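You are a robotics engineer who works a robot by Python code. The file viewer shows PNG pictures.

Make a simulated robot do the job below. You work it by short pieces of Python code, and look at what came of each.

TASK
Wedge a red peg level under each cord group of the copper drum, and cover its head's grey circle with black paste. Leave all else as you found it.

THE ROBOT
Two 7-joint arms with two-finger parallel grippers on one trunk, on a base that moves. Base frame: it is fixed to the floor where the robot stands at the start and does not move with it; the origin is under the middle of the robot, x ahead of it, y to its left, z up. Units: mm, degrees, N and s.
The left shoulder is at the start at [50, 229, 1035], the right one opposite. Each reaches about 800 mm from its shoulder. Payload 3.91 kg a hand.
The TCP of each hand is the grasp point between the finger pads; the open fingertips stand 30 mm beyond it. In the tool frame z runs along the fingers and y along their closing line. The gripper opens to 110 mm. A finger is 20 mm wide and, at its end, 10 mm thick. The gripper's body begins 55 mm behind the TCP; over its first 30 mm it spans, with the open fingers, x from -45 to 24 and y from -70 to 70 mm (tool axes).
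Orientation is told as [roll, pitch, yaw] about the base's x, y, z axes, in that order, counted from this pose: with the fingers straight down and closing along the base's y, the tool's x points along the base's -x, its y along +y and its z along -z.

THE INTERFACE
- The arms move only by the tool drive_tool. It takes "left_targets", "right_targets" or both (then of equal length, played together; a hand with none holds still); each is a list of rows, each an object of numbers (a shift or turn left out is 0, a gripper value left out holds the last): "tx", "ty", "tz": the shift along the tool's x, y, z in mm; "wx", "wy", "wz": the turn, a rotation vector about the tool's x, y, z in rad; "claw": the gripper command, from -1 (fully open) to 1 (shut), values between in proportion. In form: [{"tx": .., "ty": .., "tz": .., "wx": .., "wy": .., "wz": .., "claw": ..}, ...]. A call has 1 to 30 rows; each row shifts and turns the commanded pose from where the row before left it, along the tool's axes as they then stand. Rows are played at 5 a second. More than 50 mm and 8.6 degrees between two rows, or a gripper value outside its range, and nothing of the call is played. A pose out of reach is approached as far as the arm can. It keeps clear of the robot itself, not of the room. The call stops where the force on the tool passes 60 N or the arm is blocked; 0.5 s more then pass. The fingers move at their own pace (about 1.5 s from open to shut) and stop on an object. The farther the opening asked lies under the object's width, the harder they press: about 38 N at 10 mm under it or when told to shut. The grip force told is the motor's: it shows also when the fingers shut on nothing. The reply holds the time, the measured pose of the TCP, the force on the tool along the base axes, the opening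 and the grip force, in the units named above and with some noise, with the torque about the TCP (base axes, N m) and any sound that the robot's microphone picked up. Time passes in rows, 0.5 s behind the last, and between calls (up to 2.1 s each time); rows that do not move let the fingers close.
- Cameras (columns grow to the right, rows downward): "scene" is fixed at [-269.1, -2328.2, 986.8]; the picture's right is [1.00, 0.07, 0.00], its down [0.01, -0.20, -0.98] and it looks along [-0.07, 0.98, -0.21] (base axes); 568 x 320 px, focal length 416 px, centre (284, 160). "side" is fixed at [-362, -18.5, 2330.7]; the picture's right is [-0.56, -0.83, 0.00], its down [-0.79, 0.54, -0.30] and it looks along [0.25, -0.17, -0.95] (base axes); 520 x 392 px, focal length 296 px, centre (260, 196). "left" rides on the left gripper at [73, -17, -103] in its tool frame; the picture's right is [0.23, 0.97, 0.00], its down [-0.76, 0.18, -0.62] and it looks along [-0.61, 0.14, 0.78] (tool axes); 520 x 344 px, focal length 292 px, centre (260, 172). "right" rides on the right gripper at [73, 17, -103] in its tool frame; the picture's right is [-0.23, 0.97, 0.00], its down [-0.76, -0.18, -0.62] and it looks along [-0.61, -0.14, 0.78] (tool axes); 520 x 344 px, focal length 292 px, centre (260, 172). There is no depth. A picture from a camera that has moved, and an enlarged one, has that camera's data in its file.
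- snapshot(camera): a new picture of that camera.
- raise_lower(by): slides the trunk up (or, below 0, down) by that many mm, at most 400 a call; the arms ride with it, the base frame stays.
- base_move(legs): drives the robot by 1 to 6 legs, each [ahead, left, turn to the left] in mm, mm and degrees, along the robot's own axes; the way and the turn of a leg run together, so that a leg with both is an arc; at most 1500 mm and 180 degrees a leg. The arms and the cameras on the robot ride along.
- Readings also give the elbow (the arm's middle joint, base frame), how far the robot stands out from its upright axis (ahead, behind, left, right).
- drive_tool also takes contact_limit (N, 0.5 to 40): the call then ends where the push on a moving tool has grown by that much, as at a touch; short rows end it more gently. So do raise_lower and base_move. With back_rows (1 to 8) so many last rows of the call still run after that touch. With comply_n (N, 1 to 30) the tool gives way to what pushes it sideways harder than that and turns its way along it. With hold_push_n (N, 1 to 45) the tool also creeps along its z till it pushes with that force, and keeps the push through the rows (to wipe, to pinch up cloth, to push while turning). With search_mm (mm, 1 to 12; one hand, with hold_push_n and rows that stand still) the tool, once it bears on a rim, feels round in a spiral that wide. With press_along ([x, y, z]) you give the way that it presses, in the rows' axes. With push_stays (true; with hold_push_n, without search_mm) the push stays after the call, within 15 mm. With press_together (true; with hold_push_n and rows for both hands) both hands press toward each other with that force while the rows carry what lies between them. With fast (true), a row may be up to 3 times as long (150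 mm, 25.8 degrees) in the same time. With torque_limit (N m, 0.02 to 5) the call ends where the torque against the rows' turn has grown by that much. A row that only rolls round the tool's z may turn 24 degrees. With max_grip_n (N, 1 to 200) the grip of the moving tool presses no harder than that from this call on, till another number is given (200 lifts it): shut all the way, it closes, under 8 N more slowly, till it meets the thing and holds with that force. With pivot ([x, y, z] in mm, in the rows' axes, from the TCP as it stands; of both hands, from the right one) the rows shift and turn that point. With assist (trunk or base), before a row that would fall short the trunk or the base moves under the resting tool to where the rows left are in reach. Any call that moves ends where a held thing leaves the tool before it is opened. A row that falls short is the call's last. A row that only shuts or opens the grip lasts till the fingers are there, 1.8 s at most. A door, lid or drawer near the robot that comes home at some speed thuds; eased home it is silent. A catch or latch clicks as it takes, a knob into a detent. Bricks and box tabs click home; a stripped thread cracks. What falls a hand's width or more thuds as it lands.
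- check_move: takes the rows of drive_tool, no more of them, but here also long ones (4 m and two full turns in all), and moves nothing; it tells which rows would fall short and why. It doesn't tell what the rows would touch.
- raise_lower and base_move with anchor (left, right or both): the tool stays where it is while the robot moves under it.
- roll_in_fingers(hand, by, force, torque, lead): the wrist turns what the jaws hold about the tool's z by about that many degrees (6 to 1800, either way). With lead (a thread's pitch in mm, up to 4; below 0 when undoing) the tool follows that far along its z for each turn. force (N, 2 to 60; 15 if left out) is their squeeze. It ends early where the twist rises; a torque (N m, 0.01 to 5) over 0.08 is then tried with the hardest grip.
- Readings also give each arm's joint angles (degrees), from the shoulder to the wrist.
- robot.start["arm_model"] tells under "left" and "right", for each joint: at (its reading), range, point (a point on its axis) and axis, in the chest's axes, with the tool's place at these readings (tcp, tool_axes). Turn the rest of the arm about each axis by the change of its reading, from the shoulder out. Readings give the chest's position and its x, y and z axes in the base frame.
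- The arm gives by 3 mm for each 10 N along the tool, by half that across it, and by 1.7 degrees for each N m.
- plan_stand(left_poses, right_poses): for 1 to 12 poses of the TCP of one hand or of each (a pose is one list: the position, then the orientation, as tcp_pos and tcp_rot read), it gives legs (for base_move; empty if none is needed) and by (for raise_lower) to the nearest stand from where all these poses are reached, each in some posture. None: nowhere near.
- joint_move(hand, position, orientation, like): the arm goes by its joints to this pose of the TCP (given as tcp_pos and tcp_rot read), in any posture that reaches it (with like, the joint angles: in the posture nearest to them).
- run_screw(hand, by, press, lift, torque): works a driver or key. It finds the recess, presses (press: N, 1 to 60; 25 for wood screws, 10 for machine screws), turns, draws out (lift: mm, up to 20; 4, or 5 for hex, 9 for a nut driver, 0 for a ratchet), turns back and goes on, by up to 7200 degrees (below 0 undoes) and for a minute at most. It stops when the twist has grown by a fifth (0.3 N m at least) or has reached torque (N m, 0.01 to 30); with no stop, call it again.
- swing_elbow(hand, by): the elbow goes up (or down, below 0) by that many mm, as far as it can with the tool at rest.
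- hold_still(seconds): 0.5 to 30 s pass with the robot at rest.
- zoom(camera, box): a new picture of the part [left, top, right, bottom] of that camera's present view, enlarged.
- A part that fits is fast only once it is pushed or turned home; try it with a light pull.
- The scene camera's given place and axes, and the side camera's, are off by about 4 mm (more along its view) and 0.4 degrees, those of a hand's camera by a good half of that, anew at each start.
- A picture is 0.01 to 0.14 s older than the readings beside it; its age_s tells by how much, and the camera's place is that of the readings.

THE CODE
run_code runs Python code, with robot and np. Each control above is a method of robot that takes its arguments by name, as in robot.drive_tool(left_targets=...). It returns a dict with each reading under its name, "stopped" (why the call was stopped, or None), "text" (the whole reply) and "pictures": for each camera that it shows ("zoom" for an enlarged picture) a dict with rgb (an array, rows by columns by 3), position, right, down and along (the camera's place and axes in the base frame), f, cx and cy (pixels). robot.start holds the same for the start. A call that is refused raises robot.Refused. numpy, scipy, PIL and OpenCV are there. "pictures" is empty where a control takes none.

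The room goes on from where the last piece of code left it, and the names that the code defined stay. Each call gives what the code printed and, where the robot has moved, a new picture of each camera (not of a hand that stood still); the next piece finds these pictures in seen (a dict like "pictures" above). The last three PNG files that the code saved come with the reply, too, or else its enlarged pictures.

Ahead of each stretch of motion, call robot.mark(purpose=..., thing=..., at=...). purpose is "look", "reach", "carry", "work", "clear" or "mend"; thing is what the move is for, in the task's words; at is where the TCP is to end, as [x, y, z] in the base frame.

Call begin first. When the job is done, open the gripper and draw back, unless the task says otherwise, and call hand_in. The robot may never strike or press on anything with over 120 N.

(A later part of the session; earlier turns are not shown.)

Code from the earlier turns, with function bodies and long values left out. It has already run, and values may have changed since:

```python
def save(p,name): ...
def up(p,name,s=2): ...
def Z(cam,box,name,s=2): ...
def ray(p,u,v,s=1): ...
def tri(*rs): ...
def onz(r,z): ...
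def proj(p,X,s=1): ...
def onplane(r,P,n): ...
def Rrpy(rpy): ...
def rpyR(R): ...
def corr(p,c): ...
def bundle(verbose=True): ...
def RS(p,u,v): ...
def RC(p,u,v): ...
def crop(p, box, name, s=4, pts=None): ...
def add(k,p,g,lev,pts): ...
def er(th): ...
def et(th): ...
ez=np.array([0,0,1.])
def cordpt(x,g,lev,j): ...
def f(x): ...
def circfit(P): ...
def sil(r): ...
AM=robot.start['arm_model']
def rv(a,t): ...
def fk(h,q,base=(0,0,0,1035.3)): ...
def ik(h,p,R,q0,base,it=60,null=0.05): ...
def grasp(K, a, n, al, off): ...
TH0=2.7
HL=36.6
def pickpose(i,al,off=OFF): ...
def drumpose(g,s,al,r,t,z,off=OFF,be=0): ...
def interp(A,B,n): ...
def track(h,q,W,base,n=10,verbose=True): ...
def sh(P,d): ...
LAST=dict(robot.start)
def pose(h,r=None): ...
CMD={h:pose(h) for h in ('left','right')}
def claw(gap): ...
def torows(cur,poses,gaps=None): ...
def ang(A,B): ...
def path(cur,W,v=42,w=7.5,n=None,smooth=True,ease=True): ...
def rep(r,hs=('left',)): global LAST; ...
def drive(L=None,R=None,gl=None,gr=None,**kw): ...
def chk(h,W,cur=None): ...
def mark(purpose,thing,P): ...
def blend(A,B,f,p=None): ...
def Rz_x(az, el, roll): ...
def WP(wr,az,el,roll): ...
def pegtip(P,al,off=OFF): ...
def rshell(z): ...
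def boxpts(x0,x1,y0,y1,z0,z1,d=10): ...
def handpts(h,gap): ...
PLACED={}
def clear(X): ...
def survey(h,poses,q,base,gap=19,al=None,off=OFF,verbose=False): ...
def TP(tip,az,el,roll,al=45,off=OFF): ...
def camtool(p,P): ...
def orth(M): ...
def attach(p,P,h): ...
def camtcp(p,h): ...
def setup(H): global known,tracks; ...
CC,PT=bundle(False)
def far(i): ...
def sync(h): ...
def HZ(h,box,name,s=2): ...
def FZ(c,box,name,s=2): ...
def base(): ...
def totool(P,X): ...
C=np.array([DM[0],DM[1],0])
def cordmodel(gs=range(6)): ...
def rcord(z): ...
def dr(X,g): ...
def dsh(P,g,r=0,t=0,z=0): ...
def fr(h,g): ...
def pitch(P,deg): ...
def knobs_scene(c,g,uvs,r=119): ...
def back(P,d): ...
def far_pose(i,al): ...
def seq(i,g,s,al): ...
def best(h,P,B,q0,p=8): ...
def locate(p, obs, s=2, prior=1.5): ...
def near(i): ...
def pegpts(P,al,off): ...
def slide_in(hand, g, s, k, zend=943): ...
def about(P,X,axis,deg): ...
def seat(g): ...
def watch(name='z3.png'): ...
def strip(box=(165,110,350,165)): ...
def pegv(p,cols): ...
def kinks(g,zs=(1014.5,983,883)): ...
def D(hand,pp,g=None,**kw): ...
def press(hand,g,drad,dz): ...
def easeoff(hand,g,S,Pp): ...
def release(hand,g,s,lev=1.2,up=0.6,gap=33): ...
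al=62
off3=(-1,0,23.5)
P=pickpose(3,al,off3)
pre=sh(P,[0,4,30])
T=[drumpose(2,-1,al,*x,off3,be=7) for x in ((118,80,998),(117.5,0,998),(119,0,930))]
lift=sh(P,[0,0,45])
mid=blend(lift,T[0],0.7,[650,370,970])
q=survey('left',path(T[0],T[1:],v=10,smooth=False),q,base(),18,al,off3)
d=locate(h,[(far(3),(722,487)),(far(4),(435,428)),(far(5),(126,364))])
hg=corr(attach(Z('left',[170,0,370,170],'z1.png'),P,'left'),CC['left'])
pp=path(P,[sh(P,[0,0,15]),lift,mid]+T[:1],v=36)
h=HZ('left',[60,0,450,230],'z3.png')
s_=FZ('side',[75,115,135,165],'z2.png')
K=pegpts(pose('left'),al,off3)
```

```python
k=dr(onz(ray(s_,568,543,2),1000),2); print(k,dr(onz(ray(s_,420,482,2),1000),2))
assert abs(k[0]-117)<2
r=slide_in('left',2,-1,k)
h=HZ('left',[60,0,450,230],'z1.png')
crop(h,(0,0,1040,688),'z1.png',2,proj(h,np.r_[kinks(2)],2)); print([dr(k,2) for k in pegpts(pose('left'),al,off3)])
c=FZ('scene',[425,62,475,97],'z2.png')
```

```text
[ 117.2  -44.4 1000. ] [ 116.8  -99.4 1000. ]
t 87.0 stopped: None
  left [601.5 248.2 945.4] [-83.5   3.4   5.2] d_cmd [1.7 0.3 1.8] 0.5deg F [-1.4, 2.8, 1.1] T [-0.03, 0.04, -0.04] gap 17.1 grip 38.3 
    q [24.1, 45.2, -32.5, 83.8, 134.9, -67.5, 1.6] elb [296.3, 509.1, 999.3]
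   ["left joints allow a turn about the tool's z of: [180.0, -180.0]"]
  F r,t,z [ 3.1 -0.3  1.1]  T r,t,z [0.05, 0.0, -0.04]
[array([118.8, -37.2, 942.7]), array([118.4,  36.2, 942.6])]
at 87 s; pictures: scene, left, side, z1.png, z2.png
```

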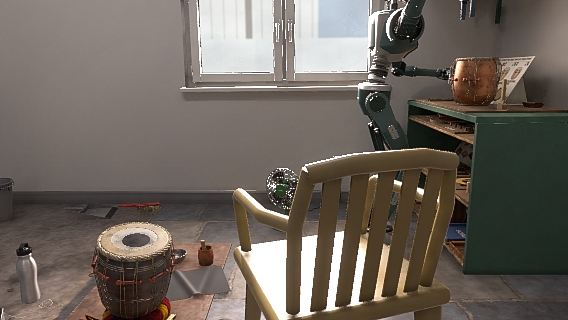

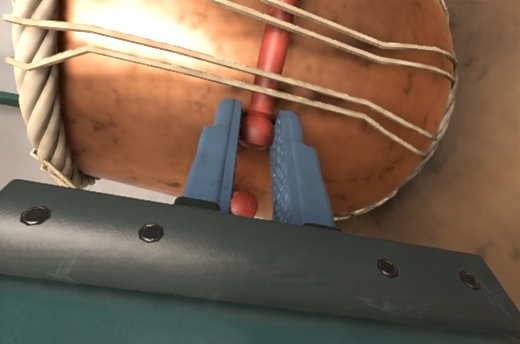

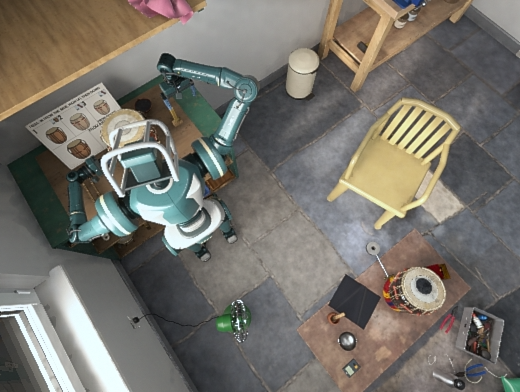

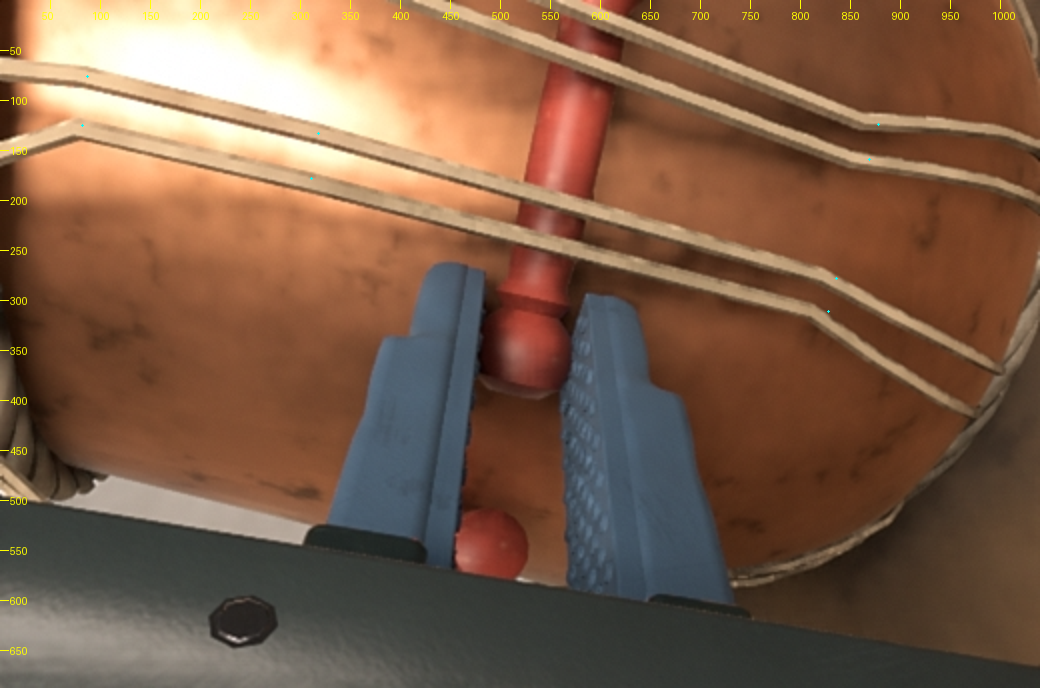

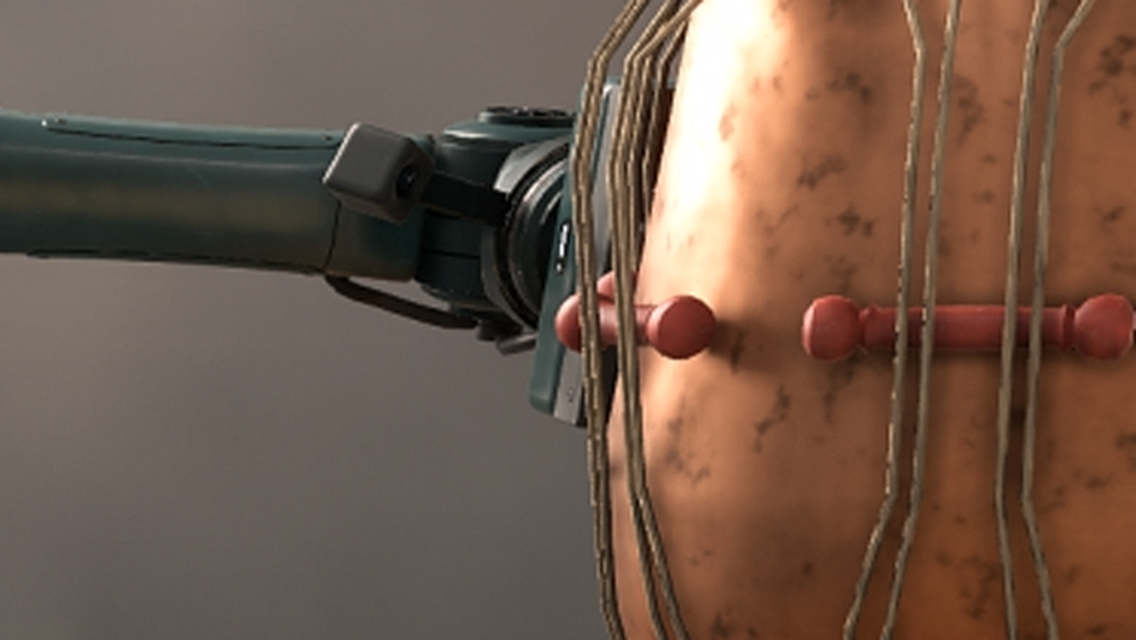

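```python
S,Pp=press('left',2,2.2,8.3)
h=HZ('left',[60,0,450,230],'z1.png'); print([dr(k,2) for k in pegpts(pose('left'),al,off3)])
if LAST['left_wrist_force'][2]>14:
    easeoff('left',2,S,Pp)
    h=HZ('left',[60,0,450,230],'z2.png'); K=pegpts(pose('left'),al,off3); print([dr(k,2) for k in K])
    crop(h,(0,0,1040,688),'z2.png',2,proj(h,np.r_[kinks(2),np.linspace(*K,6)],2))
```

```text
t 88.7 stopped: None
  left [602.2 248.8 934.3] [-82.    3.6   5.2] d_cmd [ 3.7 -1.1 12. ] 2.4deg F [0.7, 1.3, 22.9] T [-0.86, 0.42, 0.04] gap 17.5 grip 38.5 
    q [24.2, 44.9, -33.1, 82.8, 133.5, -67.5, 1.5] elb [299.3, 507.7, 1000.2]
   ["left joints allow a turn about the tool's z of: [180.0, -190.0]"]
  F r,t,z [ 0.7 -1.3 22.9]  T r,t,z [0.82, 0.5, 0.04]
[array([119. , -38.1, 931. ]), array([118.8,  35.3, 930.3])]
t 89.8 stopped: None
  left [602.  248.7 934.7] [-82.4   3.3   5.4] d_cmd [ 3.4 -1.1  1.6] 0.4deg F [2.8, -1.1, 3.2] T [-0.19, 0.12, 0.1] gap 17.4 grip 38.1 
    q [23.6, 44.9, -32.5, 83.3, 133.6, -67.4, 1.2] elb [295.9, 510.9, 997.5]
   ["left joints allow a turn about the tool's z of: [180.0, -190.0]"]
  F r,t,z [-2.4 -1.8  3.2]  T r,t,z [0.2, 0.1, 0.1]
[array([119. , -38. , 931.5]), array([118.4,  35.4, 930.7])]
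at 90 s; pictures: scene, left, side, z1.png, z2.png
```

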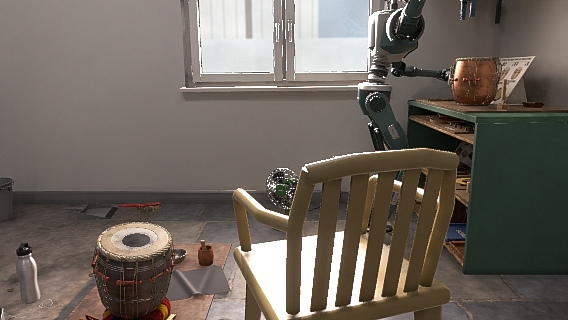

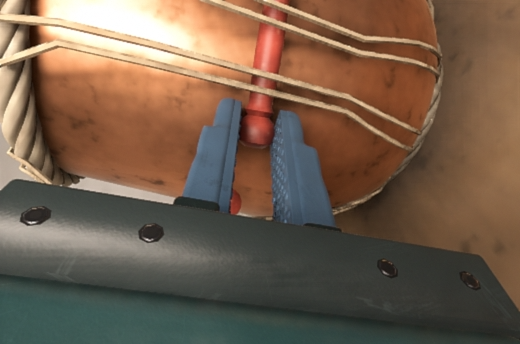

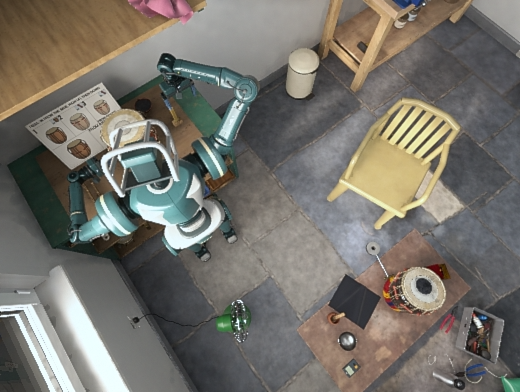

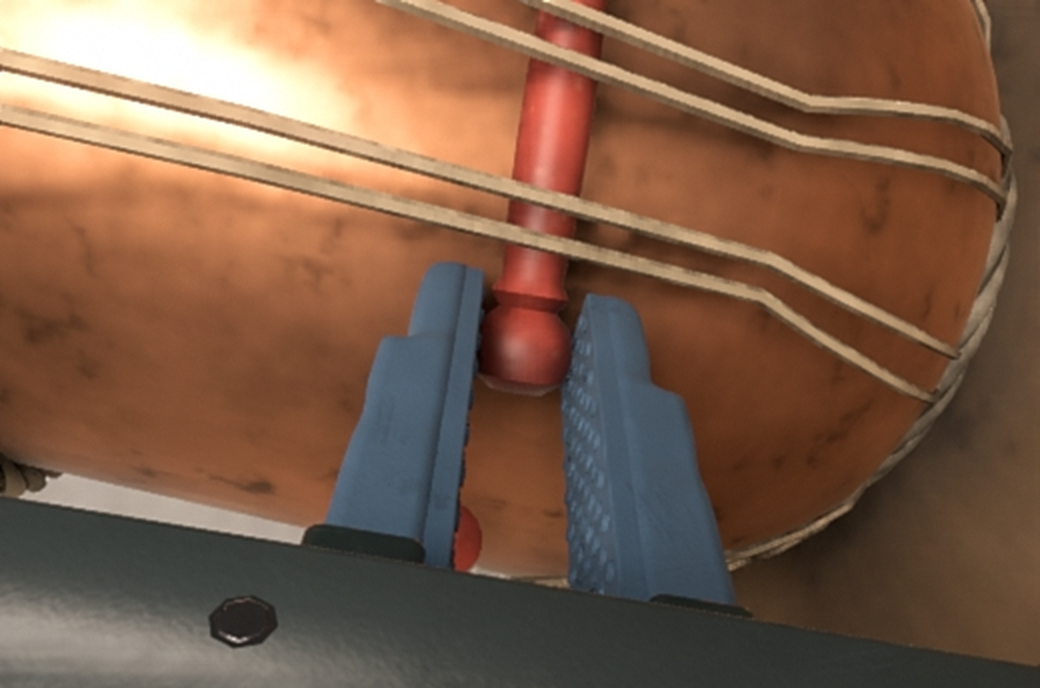

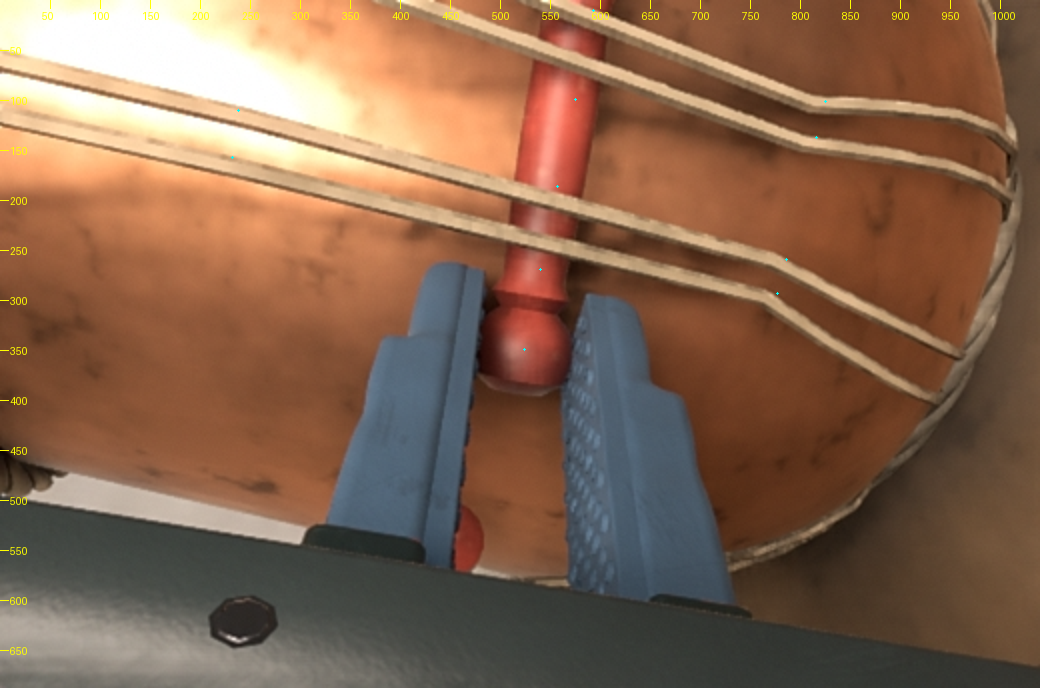

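```python
CMD['left']=CMD['left']
A=CMD['left']; Lv=about(dsh(A,2,-0.7,0,0.6),seat(2),er(TH0+120),-1.6)
mark('clear','red peg',back(Lv,28))
r=D('left',[Lv,Lv,Lv]+path(Lv,[back(Lv,28)],v=18),[None,33]); PLACED[2]=934
h=HZ('left',[60,0,450,230],'z1.png')
def grasp2(K,a,n,al,off,sg):
    p,R=grasp(K,a,n,al,(0,0,0))
    if sg<0: R=R@np.diag([-1.,-1,1])
    return K-R@np.array([off[0]*sg,0,off[2]]),R
def drumpose2(g,s,al,r,t,z,off,sg,be=0):
    th=TH0+60*g; M=C+er(th)*r+et(th)*s*t+ez*z; b=np.radians(be)
    return grasp2(M+s*et(th)*HL,-s*et(th),er(th)*np.cos(b)+ez*np.sin(b),al,off,sg)
rng=np.random.default_rng(0)
def sols(h,P,B,n=10):
    L=AM[h]['L']; out={}
    for i in range(n):
        q0=np.array([rng.uniform(0,100),rng.uniform(10,80),rng.uniform(-100,0),70,rng.uniform(-150,150),(-1)**i*70,rng.uniform(-150,150)])
        q,e,m=best(h,P,B,q0)
        if e<1 and m>0: out[(np.sign(q[5]),tuple((q/30).round()))]=(q,m)
    return list(out.values())
for g,B in ((5,base()),(0,(150,71,35,1135))):
    for sg in (1,-1):
        P=drumpose2(g,-1,15,119,0,933,(-4,0,23),sg,7); print(g,sg,P[0],P[0]-190*P[1][:,2])
        for q,m in sols('right',P,B): print('   ',q.round(0),round(m),fk('right',q,B)[2][3].round(0))
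print(LAST['right_joint angles'],pose('right')[0],LAST['right_elbow'])
```

```text
t 91.7 stopped: None
  left [599.5 276.2 938.1] [-81.3   1.8   4.9] d_cmd [ 2.8 -0.6 -0.9] 0.4deg F [-1.2, -0.3, 0.4] T [-0.02, 0.02, -0.01] gap 32.7 grip 0.1 
    q [23.2, 47.3, -30.5, 82.1, 134.5, -70.8, -0.7] elb [287.2, 523.8, 1004.6]
   ["left joints allow a turn about the tool's z of: [180.0, -190.0]"]
5 1 [658.3 -34.6 934.2] [ 530.2 -174.8  940.2]
    [  37.   49.  -69.   99. -122.  -13.   79.] 42 [ 329. -379. 1029.]
    [ 23.  43. -49.  99.  -8.   8. -44.] 45 [ 298. -360.  988.]
    [ 31.  47. -61.  99.  41.  10. -87.] 45 [ 316. -373. 1013.]
    [   6.   18.  -13.   99.   90.  -34. -166.] 6 [ 241. -249.  907.]
    [ 18.  39. -41.  99. -43.  10. -12.] 45 [ 285. -346.  970.]
    [  49.   51.  -85.   99. -104.  -21.   68.] 45 [ 354. -385. 1062.]
5 -1 [658.3 -34.6 934.2] [ 530.2 -174.8  940.2]
    [  48.   50.  -84.   99. -105.  -20. -112.] 45 [ 351. -385. 1059.]
    [   6.   18.  -13.   99.  -90.   34. -166.] 6 [ 241. -249.  906.]
    [ 36.  48. -67.  99.  56.  13.  81.] 45 [ 327. -379. 1026.]
    [ 52.  51. -89.  99.  78.  23.  67.] 45 [ 359. -386. 1069.]
    [ 11.  31. -28.  99. 106. -20.  10.] 45 [ 262. -310.  938.]
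    [ 15.  36. -36.  99. 121. -13.   0.] 43 [ 275. -334.  957.]
    [  36.   49.  -68.   99. -123.  -13. -101.] 41 [ 328. -379. 1028.]
0 1 [768.7  53.3 934.2] [ 826.1 -127.7  940.2]
    [  72.   67. -104.   63.   13.   79.  -37.] 36 [ 589. -240. 1088.]
    [ 29.  57. -28.  63. -28.  82. -15.] 33 [ 552. -240.  991.]
    [ 47.  66. -63.  63.  -7.  78. -26.] 37 [ 571. -250. 1043.]
    [ 34.  61. -40.  63. -20.  80. -19.] 35 [ 559. -246. 1010.]
0 -1 [768.7  53.3 934.2] [ 826.1 -127.7  940.2]
    [  75.   67. -108.   63.   15.   79.  142.] 30 [ 591. -238. 1092.]
    [ 25.  50. -11.  63. 138. -86.  -8.] 26 [ 541. -222.  960.]
    [ 68.  67. -97.  63.  10.  78. 145.] 27 [ 586. -242. 1081.]
    [ 24.  47.  -6.  63. 133. -89.  -6.] 26 [ 538. -212.  949.]
    [ 50.  66. -69.  63.  -4.  78. 152.] 20 [ 574. -249. 1050.]
[-10.3, 132.8, 40.9, 111.5, -41.6, 93.9, -136.8] [ 470.4 -183.1 1258.8] [244.6, -378.9, 1412.9]
at 92 s; pictures: scene, left, side, z1.png
```

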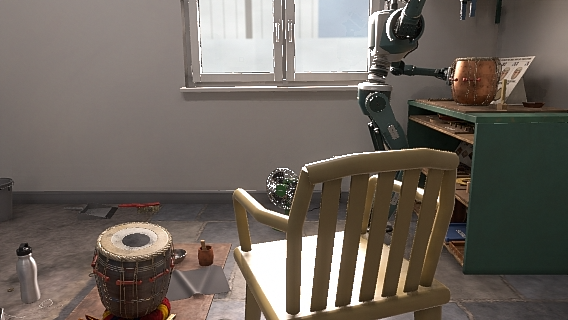

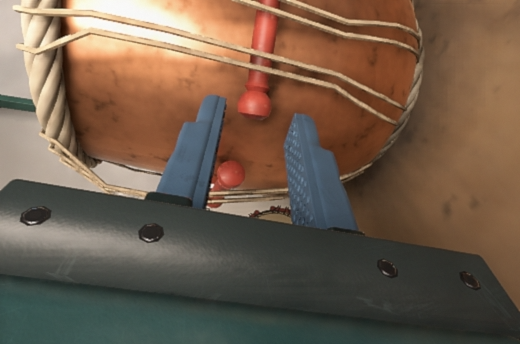

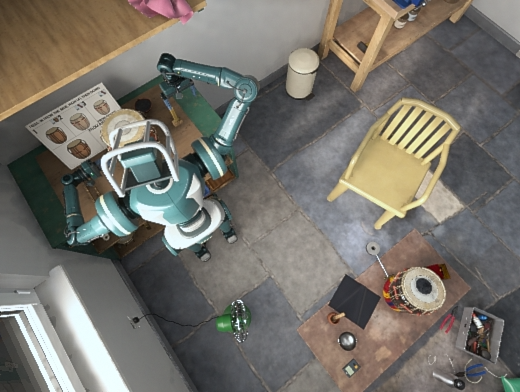

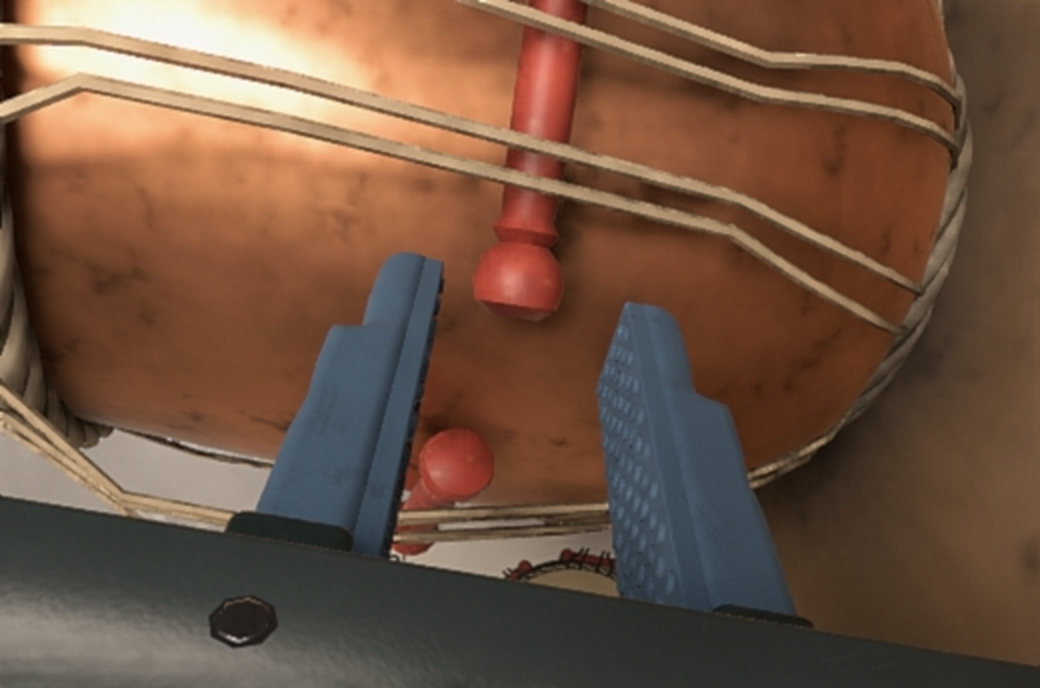

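```python
knobs_scene(h,2,[(517,278),(552,45)])
cb=FZ('scene',[330,90,480,270],'z1.png'); sb=FZ('side',[150,190,280,290],'z2.png')
al=80; off4=(0,0,23); P4=pickpose(4,al,off4); pre4=sh(P4,[0,0,30])
def ho_left(K,az,be,al=80,off=off4):
    a=er(az); n=ez*np.cos(np.radians(be))+er(az-90)*np.sin(np.radians(be)); return grasp(np.array(K,float),a,n,al,off)
def ho_right(Kf,az,al,off,sg,be=7):
    a=er(az); n=er(az-90)*np.cos(np.radians(be))+ez*np.sin(np.radians(be)); return grasp2(np.array(Kf,float),a,n,al,off,sg)
HLp=ho_left([435,75,1015],-105,10); Kf=pegpts(HLp,al,off4)[1]; print(HLp[0],rpyR(HLp[1]),Kf)
pp=path(CMD['left'],[blend(CMD['left'],pre4,0.35,[625,365,925]),pre4])
q=survey('left',pp,LAST['left_joint angles'],base(),33)
lift=sh(P4,[0,0,45]); mid=blend(lift,HLp,0.55,[480,290,985])
p2=path(P4,[sh(P4,[0,0,15]),lift,mid,HLp]); q=survey('left',p2,q,base(),18,al,off4); print(q)
chk('left',pp+[P4,lift,mid,HLp,mid,sh(pickpose(5,al,off4),[0,0,30]),pickpose(5,al,off4)])
offR=(-4,0,23)
for sg,aR in((1,8),(-1,20)):
    HR=ho_right(Kf,75,aR,offR,sg); print(sg,HR[0],rpyR(HR[1]))
    for q,m in sols('right',back(HR,40),base()): print('   ',q.round(0),round(m),fk('right',q,base())[2][3].round(0))
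```

```text
[array([119. , -37.2, 932.3]), array([119. ,   9. , 932.5])] tilt 0.3
[ 432.2   79.9 1037.3] [-10.2   9.8  73.2] [ 416.     4.1 1015. ]
n 16 ikerr 0 near: [('fing-cord', 29, 0), ('fing-peg', 21, 0), ('fing-board', 40, 15), ('fing-rack', 11, 15)] 
  qmin [ 22.  49. -57.  60.  79. -83.   3.] qmax [ 56.  62. -29.  86. 133. -60.  96.]
n 16 ikerr 11 near: [('fing-board', 31, 0), ('fing-rack', 2, 0), ('peg-board', 30, 0), ('peg-rack', 1, 0)] 
  qmin [  51.   17.  -68.   59.   71. -111.   95.] qmax [ 70.  71. -55. 139.  85. -82. 172.]
[  62.6   17.2  -61.9  132.    70.8 -110.7  172. ]
every row is in reach
1 [ 417.1  -19.2 1015.9] [-89.    6.9 173.1]
    [-24.  48.  -1. 133. -53.  52.   1.] 11 [ 125. -391. 1003.]
    [ -61.  127.    3.  133. -124.  -55.   80.] 5 [ 366. -405. 1275.]
    [ 40.  83. -82. 133.   6.  34. -53.] 11 [ 232. -464. 1157.]
    [-20.  67. -14. 133. 150. -39. 161.] 11 [ 169. -444. 1077.]
    [  92.   80. -137.  133. -159.  -36.  112.] 5 [ 261. -462. 1187.]
    [ -1.  79. -38. 133.  -8.  34. -40.] 11 [ 207. -461. 1128.]
-1 [ 421.9  -18.4 1016.4] [87.6 -6.6  5.1]
    [ -3.  62. -21. 125. 141. -55.  -7.] 19 [ 202. -429. 1045.]
    [  -8.   15.   11.  125.  -72.   95. -159.] 13 [ 168. -244.  902.]
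    [ 103.   70. -144.  125. -164.  -46.  -58.] 0 [ 311. -446. 1211.]
    [  70.   77. -106.  125.   -1.   45.  138.] 19 [ 275. -456. 1164.]
    [-60. 132.   8. 125.  44.  58.  96.] 6 [ 384. -387. 1286.]
    [-10.  40.  -3. 125. 122. -72.  10.] 19 [ 169. -358.  962.]
at 92 s; pictures: scene, side, z1.png, z2.png
```

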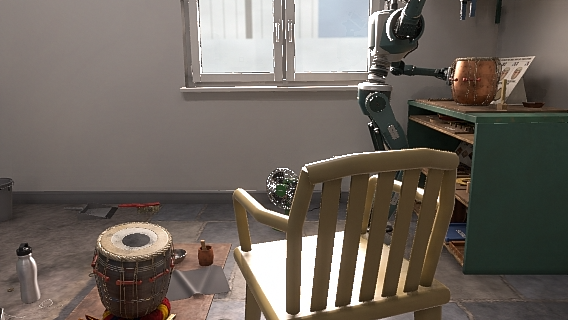

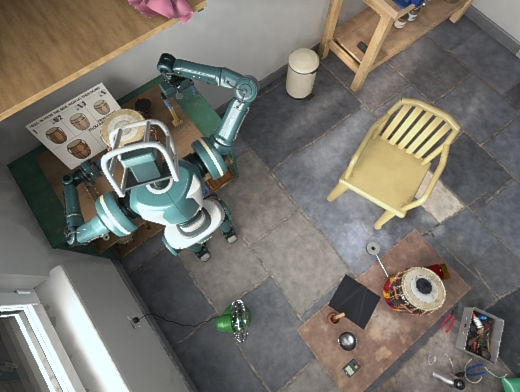

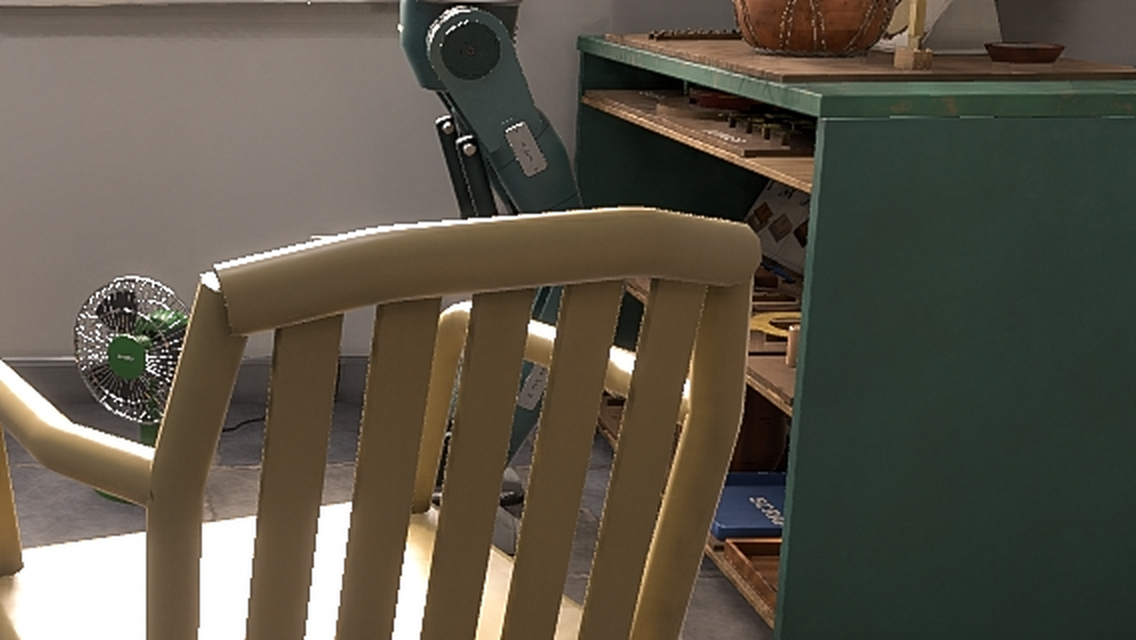

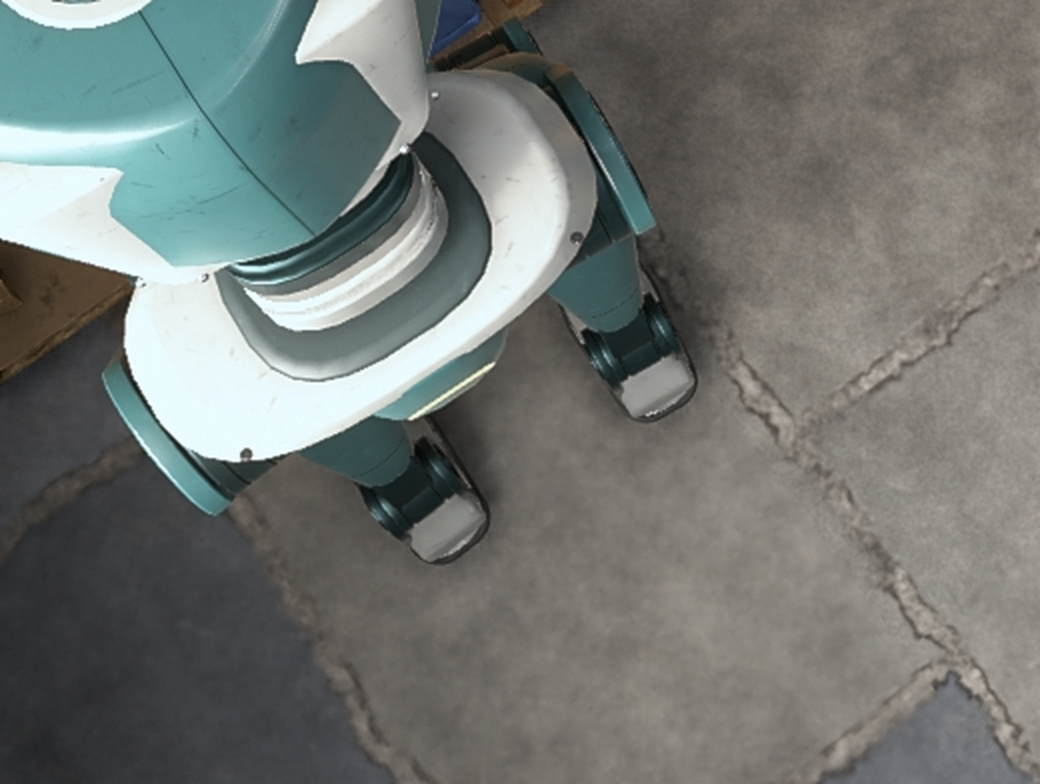

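```python
print('knee',onplane(ray(cb,600,255,2),np.array([0,-60,0]),np.array([0,1.,0])))
qP4=ik('left',*P4,np.array([56,55,-57,60,80,-80,96.]),base())[0]
def quiet(h,poses,q,B):
    L=AM[h]['L']; em=0; mm=99
    for p,R in poses:
        q,e,pts=ik(h,p,R,q,B); em=max(em,e); mm=min(mm,np.minimum(q-L[:,0],L[:,1]-q).min())
    return q,round(em),round(mm),pts[3].round(0)
for Kf in ([540,60,1145],[570,90,1145]):
  for az in (-110,-130):
    for be in (45,70,90):
        Hl=ho_left(np.array(Kf)-er(az)*73.4,az,be); mid=blend(lift,Hl,0.7,[580,330,1100])
        print(Kf,az,be,quiet('left',path(P4,[lift,mid,Hl]),qP4,base()))
    for sg,aR,q0 in((1,8,[60,60,-95,100,10,45,-50]),(-1,20,[60,60,-95,100,10,45,130])):
        print('     R',sg,quiet('right',[ho_right(Kf,az+180,aR,offR,sg)],np.array(q0,float),base()))
```

```text
knee [292.3 -60.  498.1]
[540, 60, 1145] -110 45 (array([ 77.8,  39.2, -55.3, 133.1,  63.8, -88.7, 150.6]), 0, 11, array([ 435.,  483., 1158.]))
[540, 60, 1145] -110 70 (array([ 40.5,  29. , -35.4, 144. ,  25.2, -86.4, 130.7]), 19, 0, array([ 380.,  440., 1001.]))
[540, 60, 1145] -110 90 (array([ 14. ,  22.8, -29.5, 144. ,   4.3, -57.5, 114.3]), 40, 0, array([275., 410., 923.]))
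     R 1 (array([ 83.4,  59.7, -93.2, 126. ,  13. ,  11.7, -28.4]), 0, 18, array([ 365., -416., 1179.]))
     R -1 (array([ 90.3,  55.7, -99.1, 116.4,   5.8,  29. , 161.1]), 0, 11, array([ 383., -403., 1198.]))
[540, 60, 1145] -130 45 (array([ 74.8,  41.4, -52.8, 122.6,  77. , -76.2, 121.8]), 0, 21, array([ 425.,  493., 1148.]))
[540, 60, 1145] -130 70 (array([ 55.7,  50.5, -47.8, 134.4,  54.5, -50. , 122.2]), 0, 9, array([ 367.,  529., 1094.]))
[540, 60, 1145] -130 90 (array([ 34.9,  49.8, -41.5, 135.5,  30.4, -27.6, 123.3]), 0, 8, array([ 320.,  527., 1036.]))
     R 1 (array([ 43.4,  52.7, -52.7, 139.8,  26.8, -25.5, -55.8]), 0, 4, array([ 339., -396., 1063.]))
     R -1 (array([ 77.5,  60.8, -86.3, 132.2,  21.8,  -2.1, 142.2]), 0, 12, array([ 357., -419., 1165.]))
[570, 90, 1145] -110 45 (array([ 75.5,  44.4, -52.9, 128.8,  66. , -84.2, 142.1]), 0, 15, array([ 416.,  505., 1153.]))
[570, 90, 1145] -110 70 (array([ 54.7,  50.1, -47.7, 141.8,  33.4, -67.5, 143.8]), 0, 2, array([ 367.,  528., 1089.]))
[570, 90, 1145] -110 90 (array([ 36. ,  51.5, -47. , 143.1,  -2. , -48.6, 150.9]), 0, 0, array([ 318.,  533., 1042.]))
     R 1 (array([ 83.9,  51.5, -92.9, 118.9,  14. ,  10.6, -28.5]), 0, 25, array([ 399., -389., 1177.]))
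     R -1 (array([ 90.4,  47.8, -98.9, 108.9,   7.6,  28.7, 160.5]), 0, 11, array([ 415., -375., 1198.]))
[570, 90, 1145] -130 45 (array([ 73.3,  44.4, -51. , 117.1,  80.6, -74.8, 113. ]), 0, 23, array([ 413.,  506., 1145.]))
[570, 90, 1145] -130 70 (array([ 55.5,  54.5, -46.4, 128.3,  64.1, -44.6, 112.1]), 0, 14, array([ 353.,  543., 1103.]))
[570, 90, 1145] -130 90 (array([ 38. ,  55.2, -42.2, 129.4,  42.6, -19.6, 115.6]), 0, 12, array([ 315.,  546., 1061.]))
     R 1 (array([ 50.4,  45.4, -58.6, 132.5,  24.5, -26.6, -54. ]), 0, 11, array([ 376., -368., 1062.]))
     R -1 (array([ 78.6,  52.4, -86.6, 125.1,  21.8,  -3.5, 142.8]), 0, 19, array([ 393., -392., 1161.]))
at 92 s; pictures: none, as the robot has not moved
```

```python
KfH=np.array([615,35,1150.]); azH=-112
HLp=ho_left(KfH-er(azH)*73.4,azH,40); midL=blend(lift,HLp,0.7,[620,330,1110])
p2=path(P4,[sh(P4,[0,0,15]),lift,midL,HLp]); qHL=survey('left',p2,qP4,base(),18,80,off4); print(qHL)
def pegpts2(P,al,off,sg): return (np.array([off[0]*sg,0,off[2]])+np.array([0,73.4])[:,None]*np.array([sg*np.sin(np.radians(al)),0,np.cos(np.radians(al))]))@P[1].T+P[0]
for sg,aR,q0 in((1,9,[85,50,-95,100,10,30,-30]),(-1,15,[85,50,-95,100,10,30,150])):
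    HR=ho_right(KfH,azH+180,aR,offR,sg); q=quiet('right',[back(HR,40),HR],np.array(q0,float),base()); print(sg,q)
    T=[drumpose2(5,-1,aR,*x,offR,sg,7) for x in ((150,105,1040),(118,80,998),(117.5,0,998),(119,0,930))]
    m=blend(HR,T[0],0.5,[575,-110,1135])
    o=(offR[0]*sg,0,offR[2])
    q=survey('right',path(HR,[m]+T[:2]),q[0],base(),18,aR*sg,o); print(q)
    q=survey('right',path(T[1],T[2:]+[back(T[3],28)],v=10,smooth=False),q,base(),18); print(q)
```

```text
n 15 ikerr 0 near: [('fing-board', 32, 0), ('fing-rack', 3, 0), ('peg-board', 31, 0), ('peg-rack', 2, 0)] 
  qmin [ 56.  31. -60.  59.  68. -86.  96.] qmax [ 82.  66. -49. 115.  87. -81. 138.]
[ 82.4  31.2 -59.6 111.4  67.6 -84.5 138.2]
1 (array([ 88.8,  55.9, -97. , 110. ,  11.1,  23.1, -23. ]), 0, 33, array([ 382., -404., 1194.]))
n 9 ikerr 0 near: [('fing-cord', 27, 8), ('peg-shell', 12, 8), ('peg-cord', 18, 8)] 
  qmin [  37.   62.  -97.  114.   11.   12. -145.] qmax [ 88.  83. -69. 128. 106.  22. -23.]
[  37.8   66.9  -73.3  123.1  106.1   21.9 -145. ]
n 19 ikerr 0 near: [('body-shell', 33, 8), ('body-cord', 12, 14), ('body-peg', 20, 14), ('body-spat', 21, 14), ('fing-shell', 4, 14), ('fing-cord', 8, 14), ('fing-peg', 18, 18)] 
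  qmin [  39.   50.  -88.  102.   93.   21. -150.] qmax [  54.   66.  -74.  122.  116.   28. -131.]
[  46.8   54.3  -87.5  105.2   92.9   27.6 -131. ]
-1 (array([  94.2,   53.3, -103.2,  104.7,   12.9,   32.3,  157. ]), 0, 12, array([ 393., -395., 1210.]))
n 9 ikerr 0 near: [('fing-cord', 27, 8), ('peg-shell', 12, 8), ('peg-cord', 18, 8)] 
  qmin [  54.   59. -110.  109.   13.   17.   58.] qmax [ 98.  82. -89. 124.  88.  32. 156.]
[ 53.8  68.7 -89.5 120.2  88.1  21.5  57.7]
n 19 ikerr 0 near: [('body-cord', 32, 14), ('body-peg', 30, 14), ('body-spat', 34, 16), ('fing-shell', 4, 14), ('fing-cord', 7, 10), ('fing-peg', 23, 15)] 
  qmin [ 51.  51. -90.  99.  75.  16.  52.] qmax [ 56.  68. -85. 119.  96.  25.  69.]
[ 50.8  55.1 -90.  101.9  75.5  24.7  68.6]
at 92 s; pictures: none, as the robot has not moved
```

```python
sync('right'); sg,aR=-1,15
HR=ho_right(KfH,azH+180,aR,offR,sg)
T=[drumpose2(5,-1,aR,*x,offR,sg,7) for x in ((150,105,1040),(118,80,998),(117.5,0,998),(119,0,930))]
m=blend(HR,T[0],0.5,[575,-110,1135])
print(ang(CMD['right'][1],HR[1]))
chk('right',[back(HR,45),HR,m]+T)
track('right',np.array(LAST['right_joint angles']),[(str(i),w) for i,w in enumerate([back(HR,45),HR,m]+T)],base())
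HR1=ho_right(KfH,azH+180,9,offR,1); T1=[drumpose2(5,-1,9,*x,offR,1,7) for x in ((150,105,1040),(118,80,998),(117.5,0,998),(119,0,930))]; m1=blend(HR1,T1[0],0.5,[575,-110,1135])
print(ang(CMD['right'][1],HR1[1]))
chk('right',[back(HR1,45),HR1,m1]+T1)
track('right',np.array(LAST['right_joint angles']),[(str(i),w) for i,w in enumerate([back(HR1,45),HR1,m1]+T1)],base());
```

```text
88.19300066361521
right hand would fall short: row 1, 2, 3, 4, 5, 6, 7 (row 1: joint 1, 7 at its end (1 is at the shoulder); short by 42.0 mm and 16.0 degrees; another posture of the arm reaches the last pose; with assist the robot looks for a place from which the rows are in reach)
0 err 148/148 [ -66.  117.   78.  111.    7.   36. -172.] elb [ 337. -427. 1260.] wr [ 554. -222. 1292.]
1 err 194/194 [ -66.  121.   86.  115.    2.   27. -172.] elb [ 353. -415. 1270.] wr [ 528. -177. 1327.]
2 err 188/121 [ -66.   99.   65.  122.   13.   27. -172.] elb [ 256. -463. 1219.] wr [ 497. -284. 1205.]
3 err 274/274 [ -66.   97.   61.  126.   45.   19. -172.] elb [ 248. -465. 1214.] wr [ 479. -275. 1182.]
4 err 337/337 [ -66.  100.   68.  131.   50.   16. -172.] elb [ 261. -461. 1222.] wr [ 467. -243. 1217.]
5 err 456/456 [ -66.   79.   69.  142.   31.   32. -172.] elb [ 127. -462. 1167.] wr [ 367. -296. 1240.]
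6 err 493/465 [ -66.  102.   84.  137.   44.   13. -172.] elb [ 268. -459. 1231.] wr [ 432. -212. 1281.]
175.61011372186533
right hand would fall short: row 1, 2, 3, 4, 5, 6, 7 (row 1: joint 4 at its end (1 is at the shoulder); short by 108.0 mm and 83.0 degrees; another posture of the arm reaches the last pose; with assist the robot looks for a place from which the rows are in reach)
0 err 154/154 [ -66.  114.   76.  115. -164.  -30. -172.] elb [ 328. -433. 1255.] wr [ 538. -219. 1274.]
1 err 191/191 [ -66.  120.   83.  118. -164.  -22. -172.] elb [ 350. -418. 1267.] wr [ 524. -176. 1307.]
2 err 190/143 [ -66.   97.   66.  126. -160.  -20. -172.] elb [ 246. -465. 1215.] wr [ 481. -277. 1207.]
3 err 335/335 [ -66.   98.   58.  129. -113.  -16. -172.] elb [ 250. -464. 1214.] wr [ 470. -265. 1170.]
4 err 406/406 [ -66.  147.  -11.  111.  -75. -110. -172.] elb [ 435. -330. 1287.] wr [ 455. -327.  987.]
5 err 428/428 [ -66.  147.  -11.  101.  -64. -115. -172.] elb [ 435. -330. 1287.] wr [ 498. -360.  994.]
6 err 429/420 [ -66.  147.   -5.   95.  -72. -105. -172.] elb [ 437. -329. 1287.] wr [ 541. -348. 1006.]
at 92 s; pictures: scene, side
```

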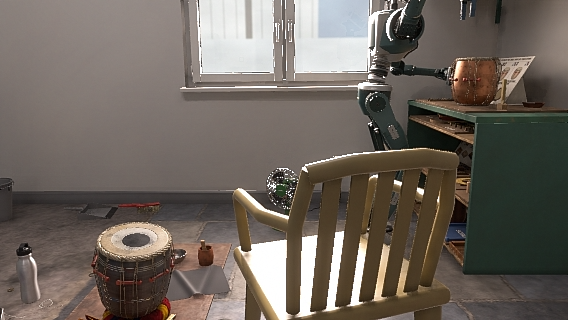

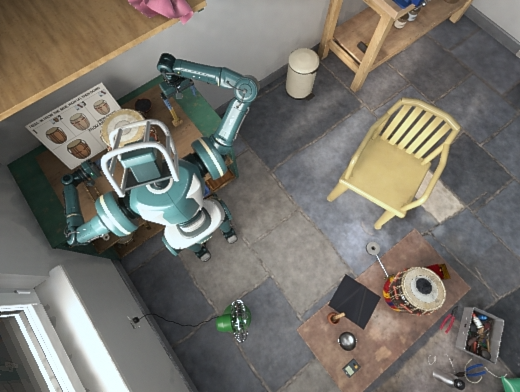

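```python
preR=sh(back(HR,70),[0,0,20])
qR1,e,_=ik('right',*preR,np.array([94,58,-105,105,12,32,157.]),base()); print(qR1,e)
q0=np.array(LAST['right_joint angles']); B_,F_=handpts('right',110)
for f_ in np.linspace(0,1,9):
    p,R,pts,_=fk('right',q0+(qR1-q0)*f_,base()); X=np.r_[B_,F_]@R.T+p; print(p.round(0),pts[3].round(0),X[:,2].min().round(0),round(min(clear(X).values())))
al=80; P=P4
pp=path(CMD['left'],[blend(CMD['left'],pre4,0.35,[625,365,925]),pre4])
mark('reach','red peg',P)
r=drive(L=pp)
h=HZ('left',[70,0,330,170],'z1.png')
print(proj(h,np.array([far(4),far(5)]),2))
```

```text
[ 101.7   63.  -108.5  105.    10.5   42.1  161.6] 0.011780321217854965
[ 472. -182. 1259.] [ 246. -378. 1414.] 1229.0 235
[ 471. -221. 1258.] [ 199. -412. 1381.] 1212.0 265
[ 476. -245. 1250.] [ 171. -439. 1334.] 1216.0 295
[ 490. -251. 1239.] [ 165. -458. 1281.] 1182.0 296
[ 513. -239. 1227.] [ 181. -468. 1234.] 1156.0 264
[ 542. -208. 1218.] [ 216. -469. 1200.] 1140.0 221
[ 569. -161. 1208.] [ 262. -462. 1187.] 1104.0 199
[ 591. -106. 1195.] [ 308. -447. 1195.] 1112.0 117
[ 607.  -58. 1173.] [ 348. -426. 1226.] 1104.0 57
t 95.3 stopped: None
  left [669.6 488.5 864.4] [ 0.   9.7 92.8] d_cmd [ 1.8 -0.6  1.1] 0.3deg F [-0.3, -0.2, -1.2] T [0.02, 0.0, 0.01] gap 32.7 grip 0.0 
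    q [56.9, 50.9, -59.6, 60.4, 80.4, -81.7, 96.7] elb [371.4, 528.4, 1095.5]
   ["left joints allow a turn about the tool's z of: [260.0, -70.0]"]
[[753.3 448.4]
 [462.1 386. ]]
at 95 s; pictures: scene, left, side, z1.png
```

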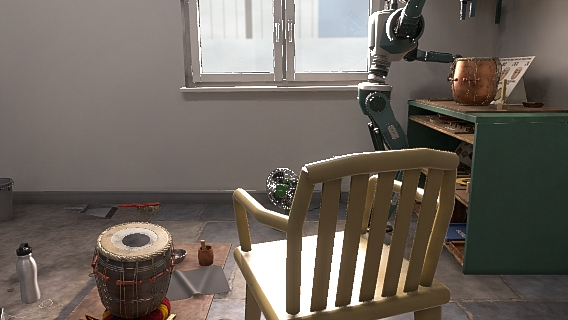

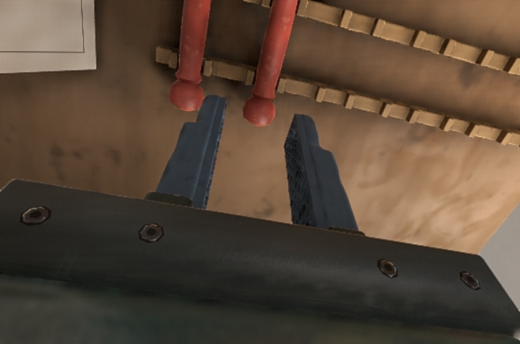

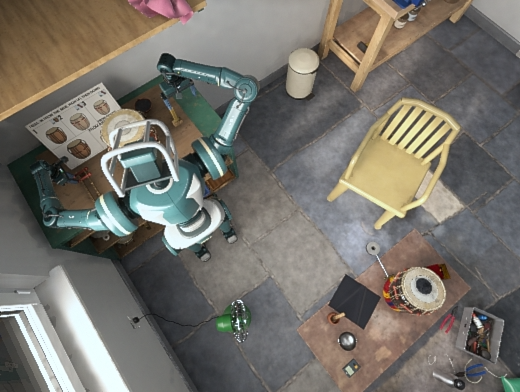

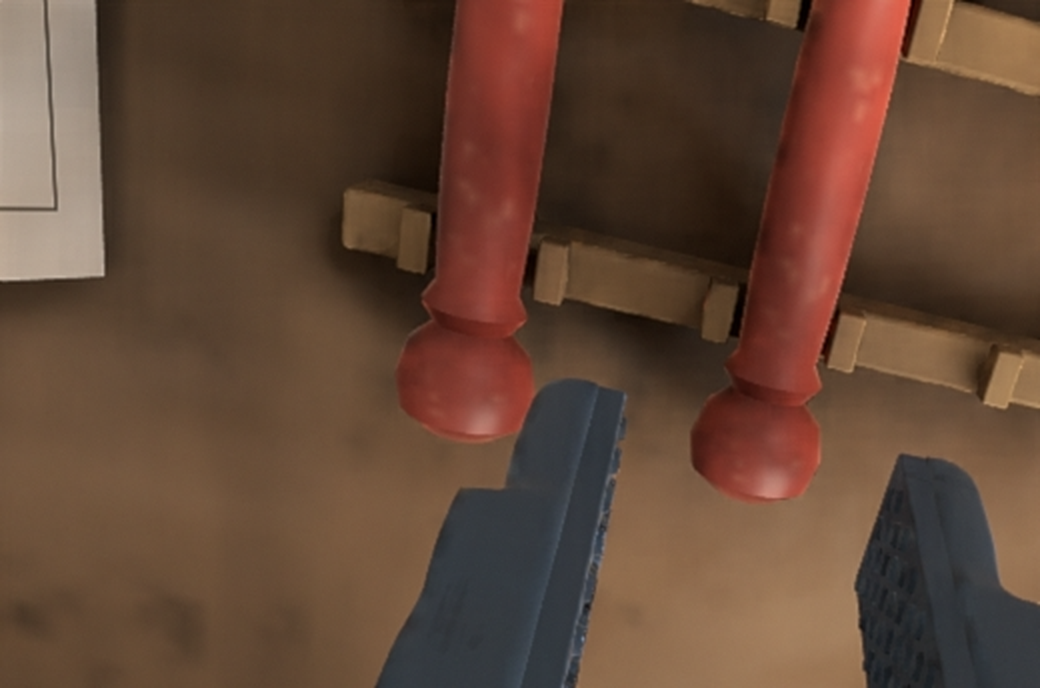

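```python
d=locate(h,[(far(4),(756,446)),(far(5),(465,383))])
CMD['left']=sh(pose('left'),d)
pp=path(CMD['left'],[P],v=15); r=drive(L=pp+[P],gl=[None]*len(pp)+[0])
hg=corr(attach(Z('left',[170,0,370,170],'z1.png'),P,'left'),CC['left'])
print(proj(hg,np.array([far(4),far(5)]),2),'knob in tool',totool(pose('left'),far(4)))
assert 16<LAST['left_finger_gap']<19
mark('reach','red peg',HR)
r=robot.joint_move(hand='right',position=preR[0].tolist(),orientation=rpyR(preR[1]).tolist(),like=[105,62,-112,105,14,42,158]); CMD['right']=preR; rep(r,('right','left')); print(base())
chk('right',[back(HR,35),HR,m]+T)
p2=path(P4,[sh(P4,[0,0,15]),lift,midL,HLp]); chk('left',p2)
```

```text
hand is off its reading by [0.3 0.4 0.1] res [ 0. -0. -0.  0.]
t 97.1 stopped: None
  left [669.  489.5 832.6] [ 0.1 10.1 92.9] d_cmd [ 1.2  0.4 -0.7] 0.2deg F [0.2, 0.1, 0.3] T [-0.01, -0.02, 0.0] gap 17.2 grip 38.2 
    q [55.8, 49.1, -62.5, 56.0, 82.1, -77.5, 94.2] elb [371.8, 524.2, 1084.7]
   ["left joints allow a turn about the tool's z of: [260.0, -80.0]"]
[[467.7 525.7]
 [112.8 453.5]] knob in tool [ 0.4  1.2 22.4]
t 103.2 stopped: None
  right [ 607.8  -56.6 1173.5] [88.2 -6.9 -7. ] d_cmd [0.4 1.1 0.1] 0.2deg F [0.1, 0.8, 0.1] T [0.02, 0.0, -0.02] gap 110.2 grip 0.1 
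    q [106.7, 61.7, -114.7, 104.9, 15.2, 42.6, 157.9] elb [347.7, -424.2, 1237.4]
  left [668.9 489.5 832.7] [ 0.1 10.1 92.9] d_cmd [ 1.1  0.4 -0.6] 0.2deg F [-0.1, -0.1, 1.2] T [-0.03, 0.0, 0.01] gap 17.2 grip 38.0 
    q [55.7, 49.1, -62.2, 56.1, 81.9, -77.7, 94.2] elb [371.8, 524.2, 1084.7]
(139.6, 69.2, 0.3, 1199.3)
every row is in reach
every row is in reach
at 103 s; pictures: scene, right, left, side, z1.png
```

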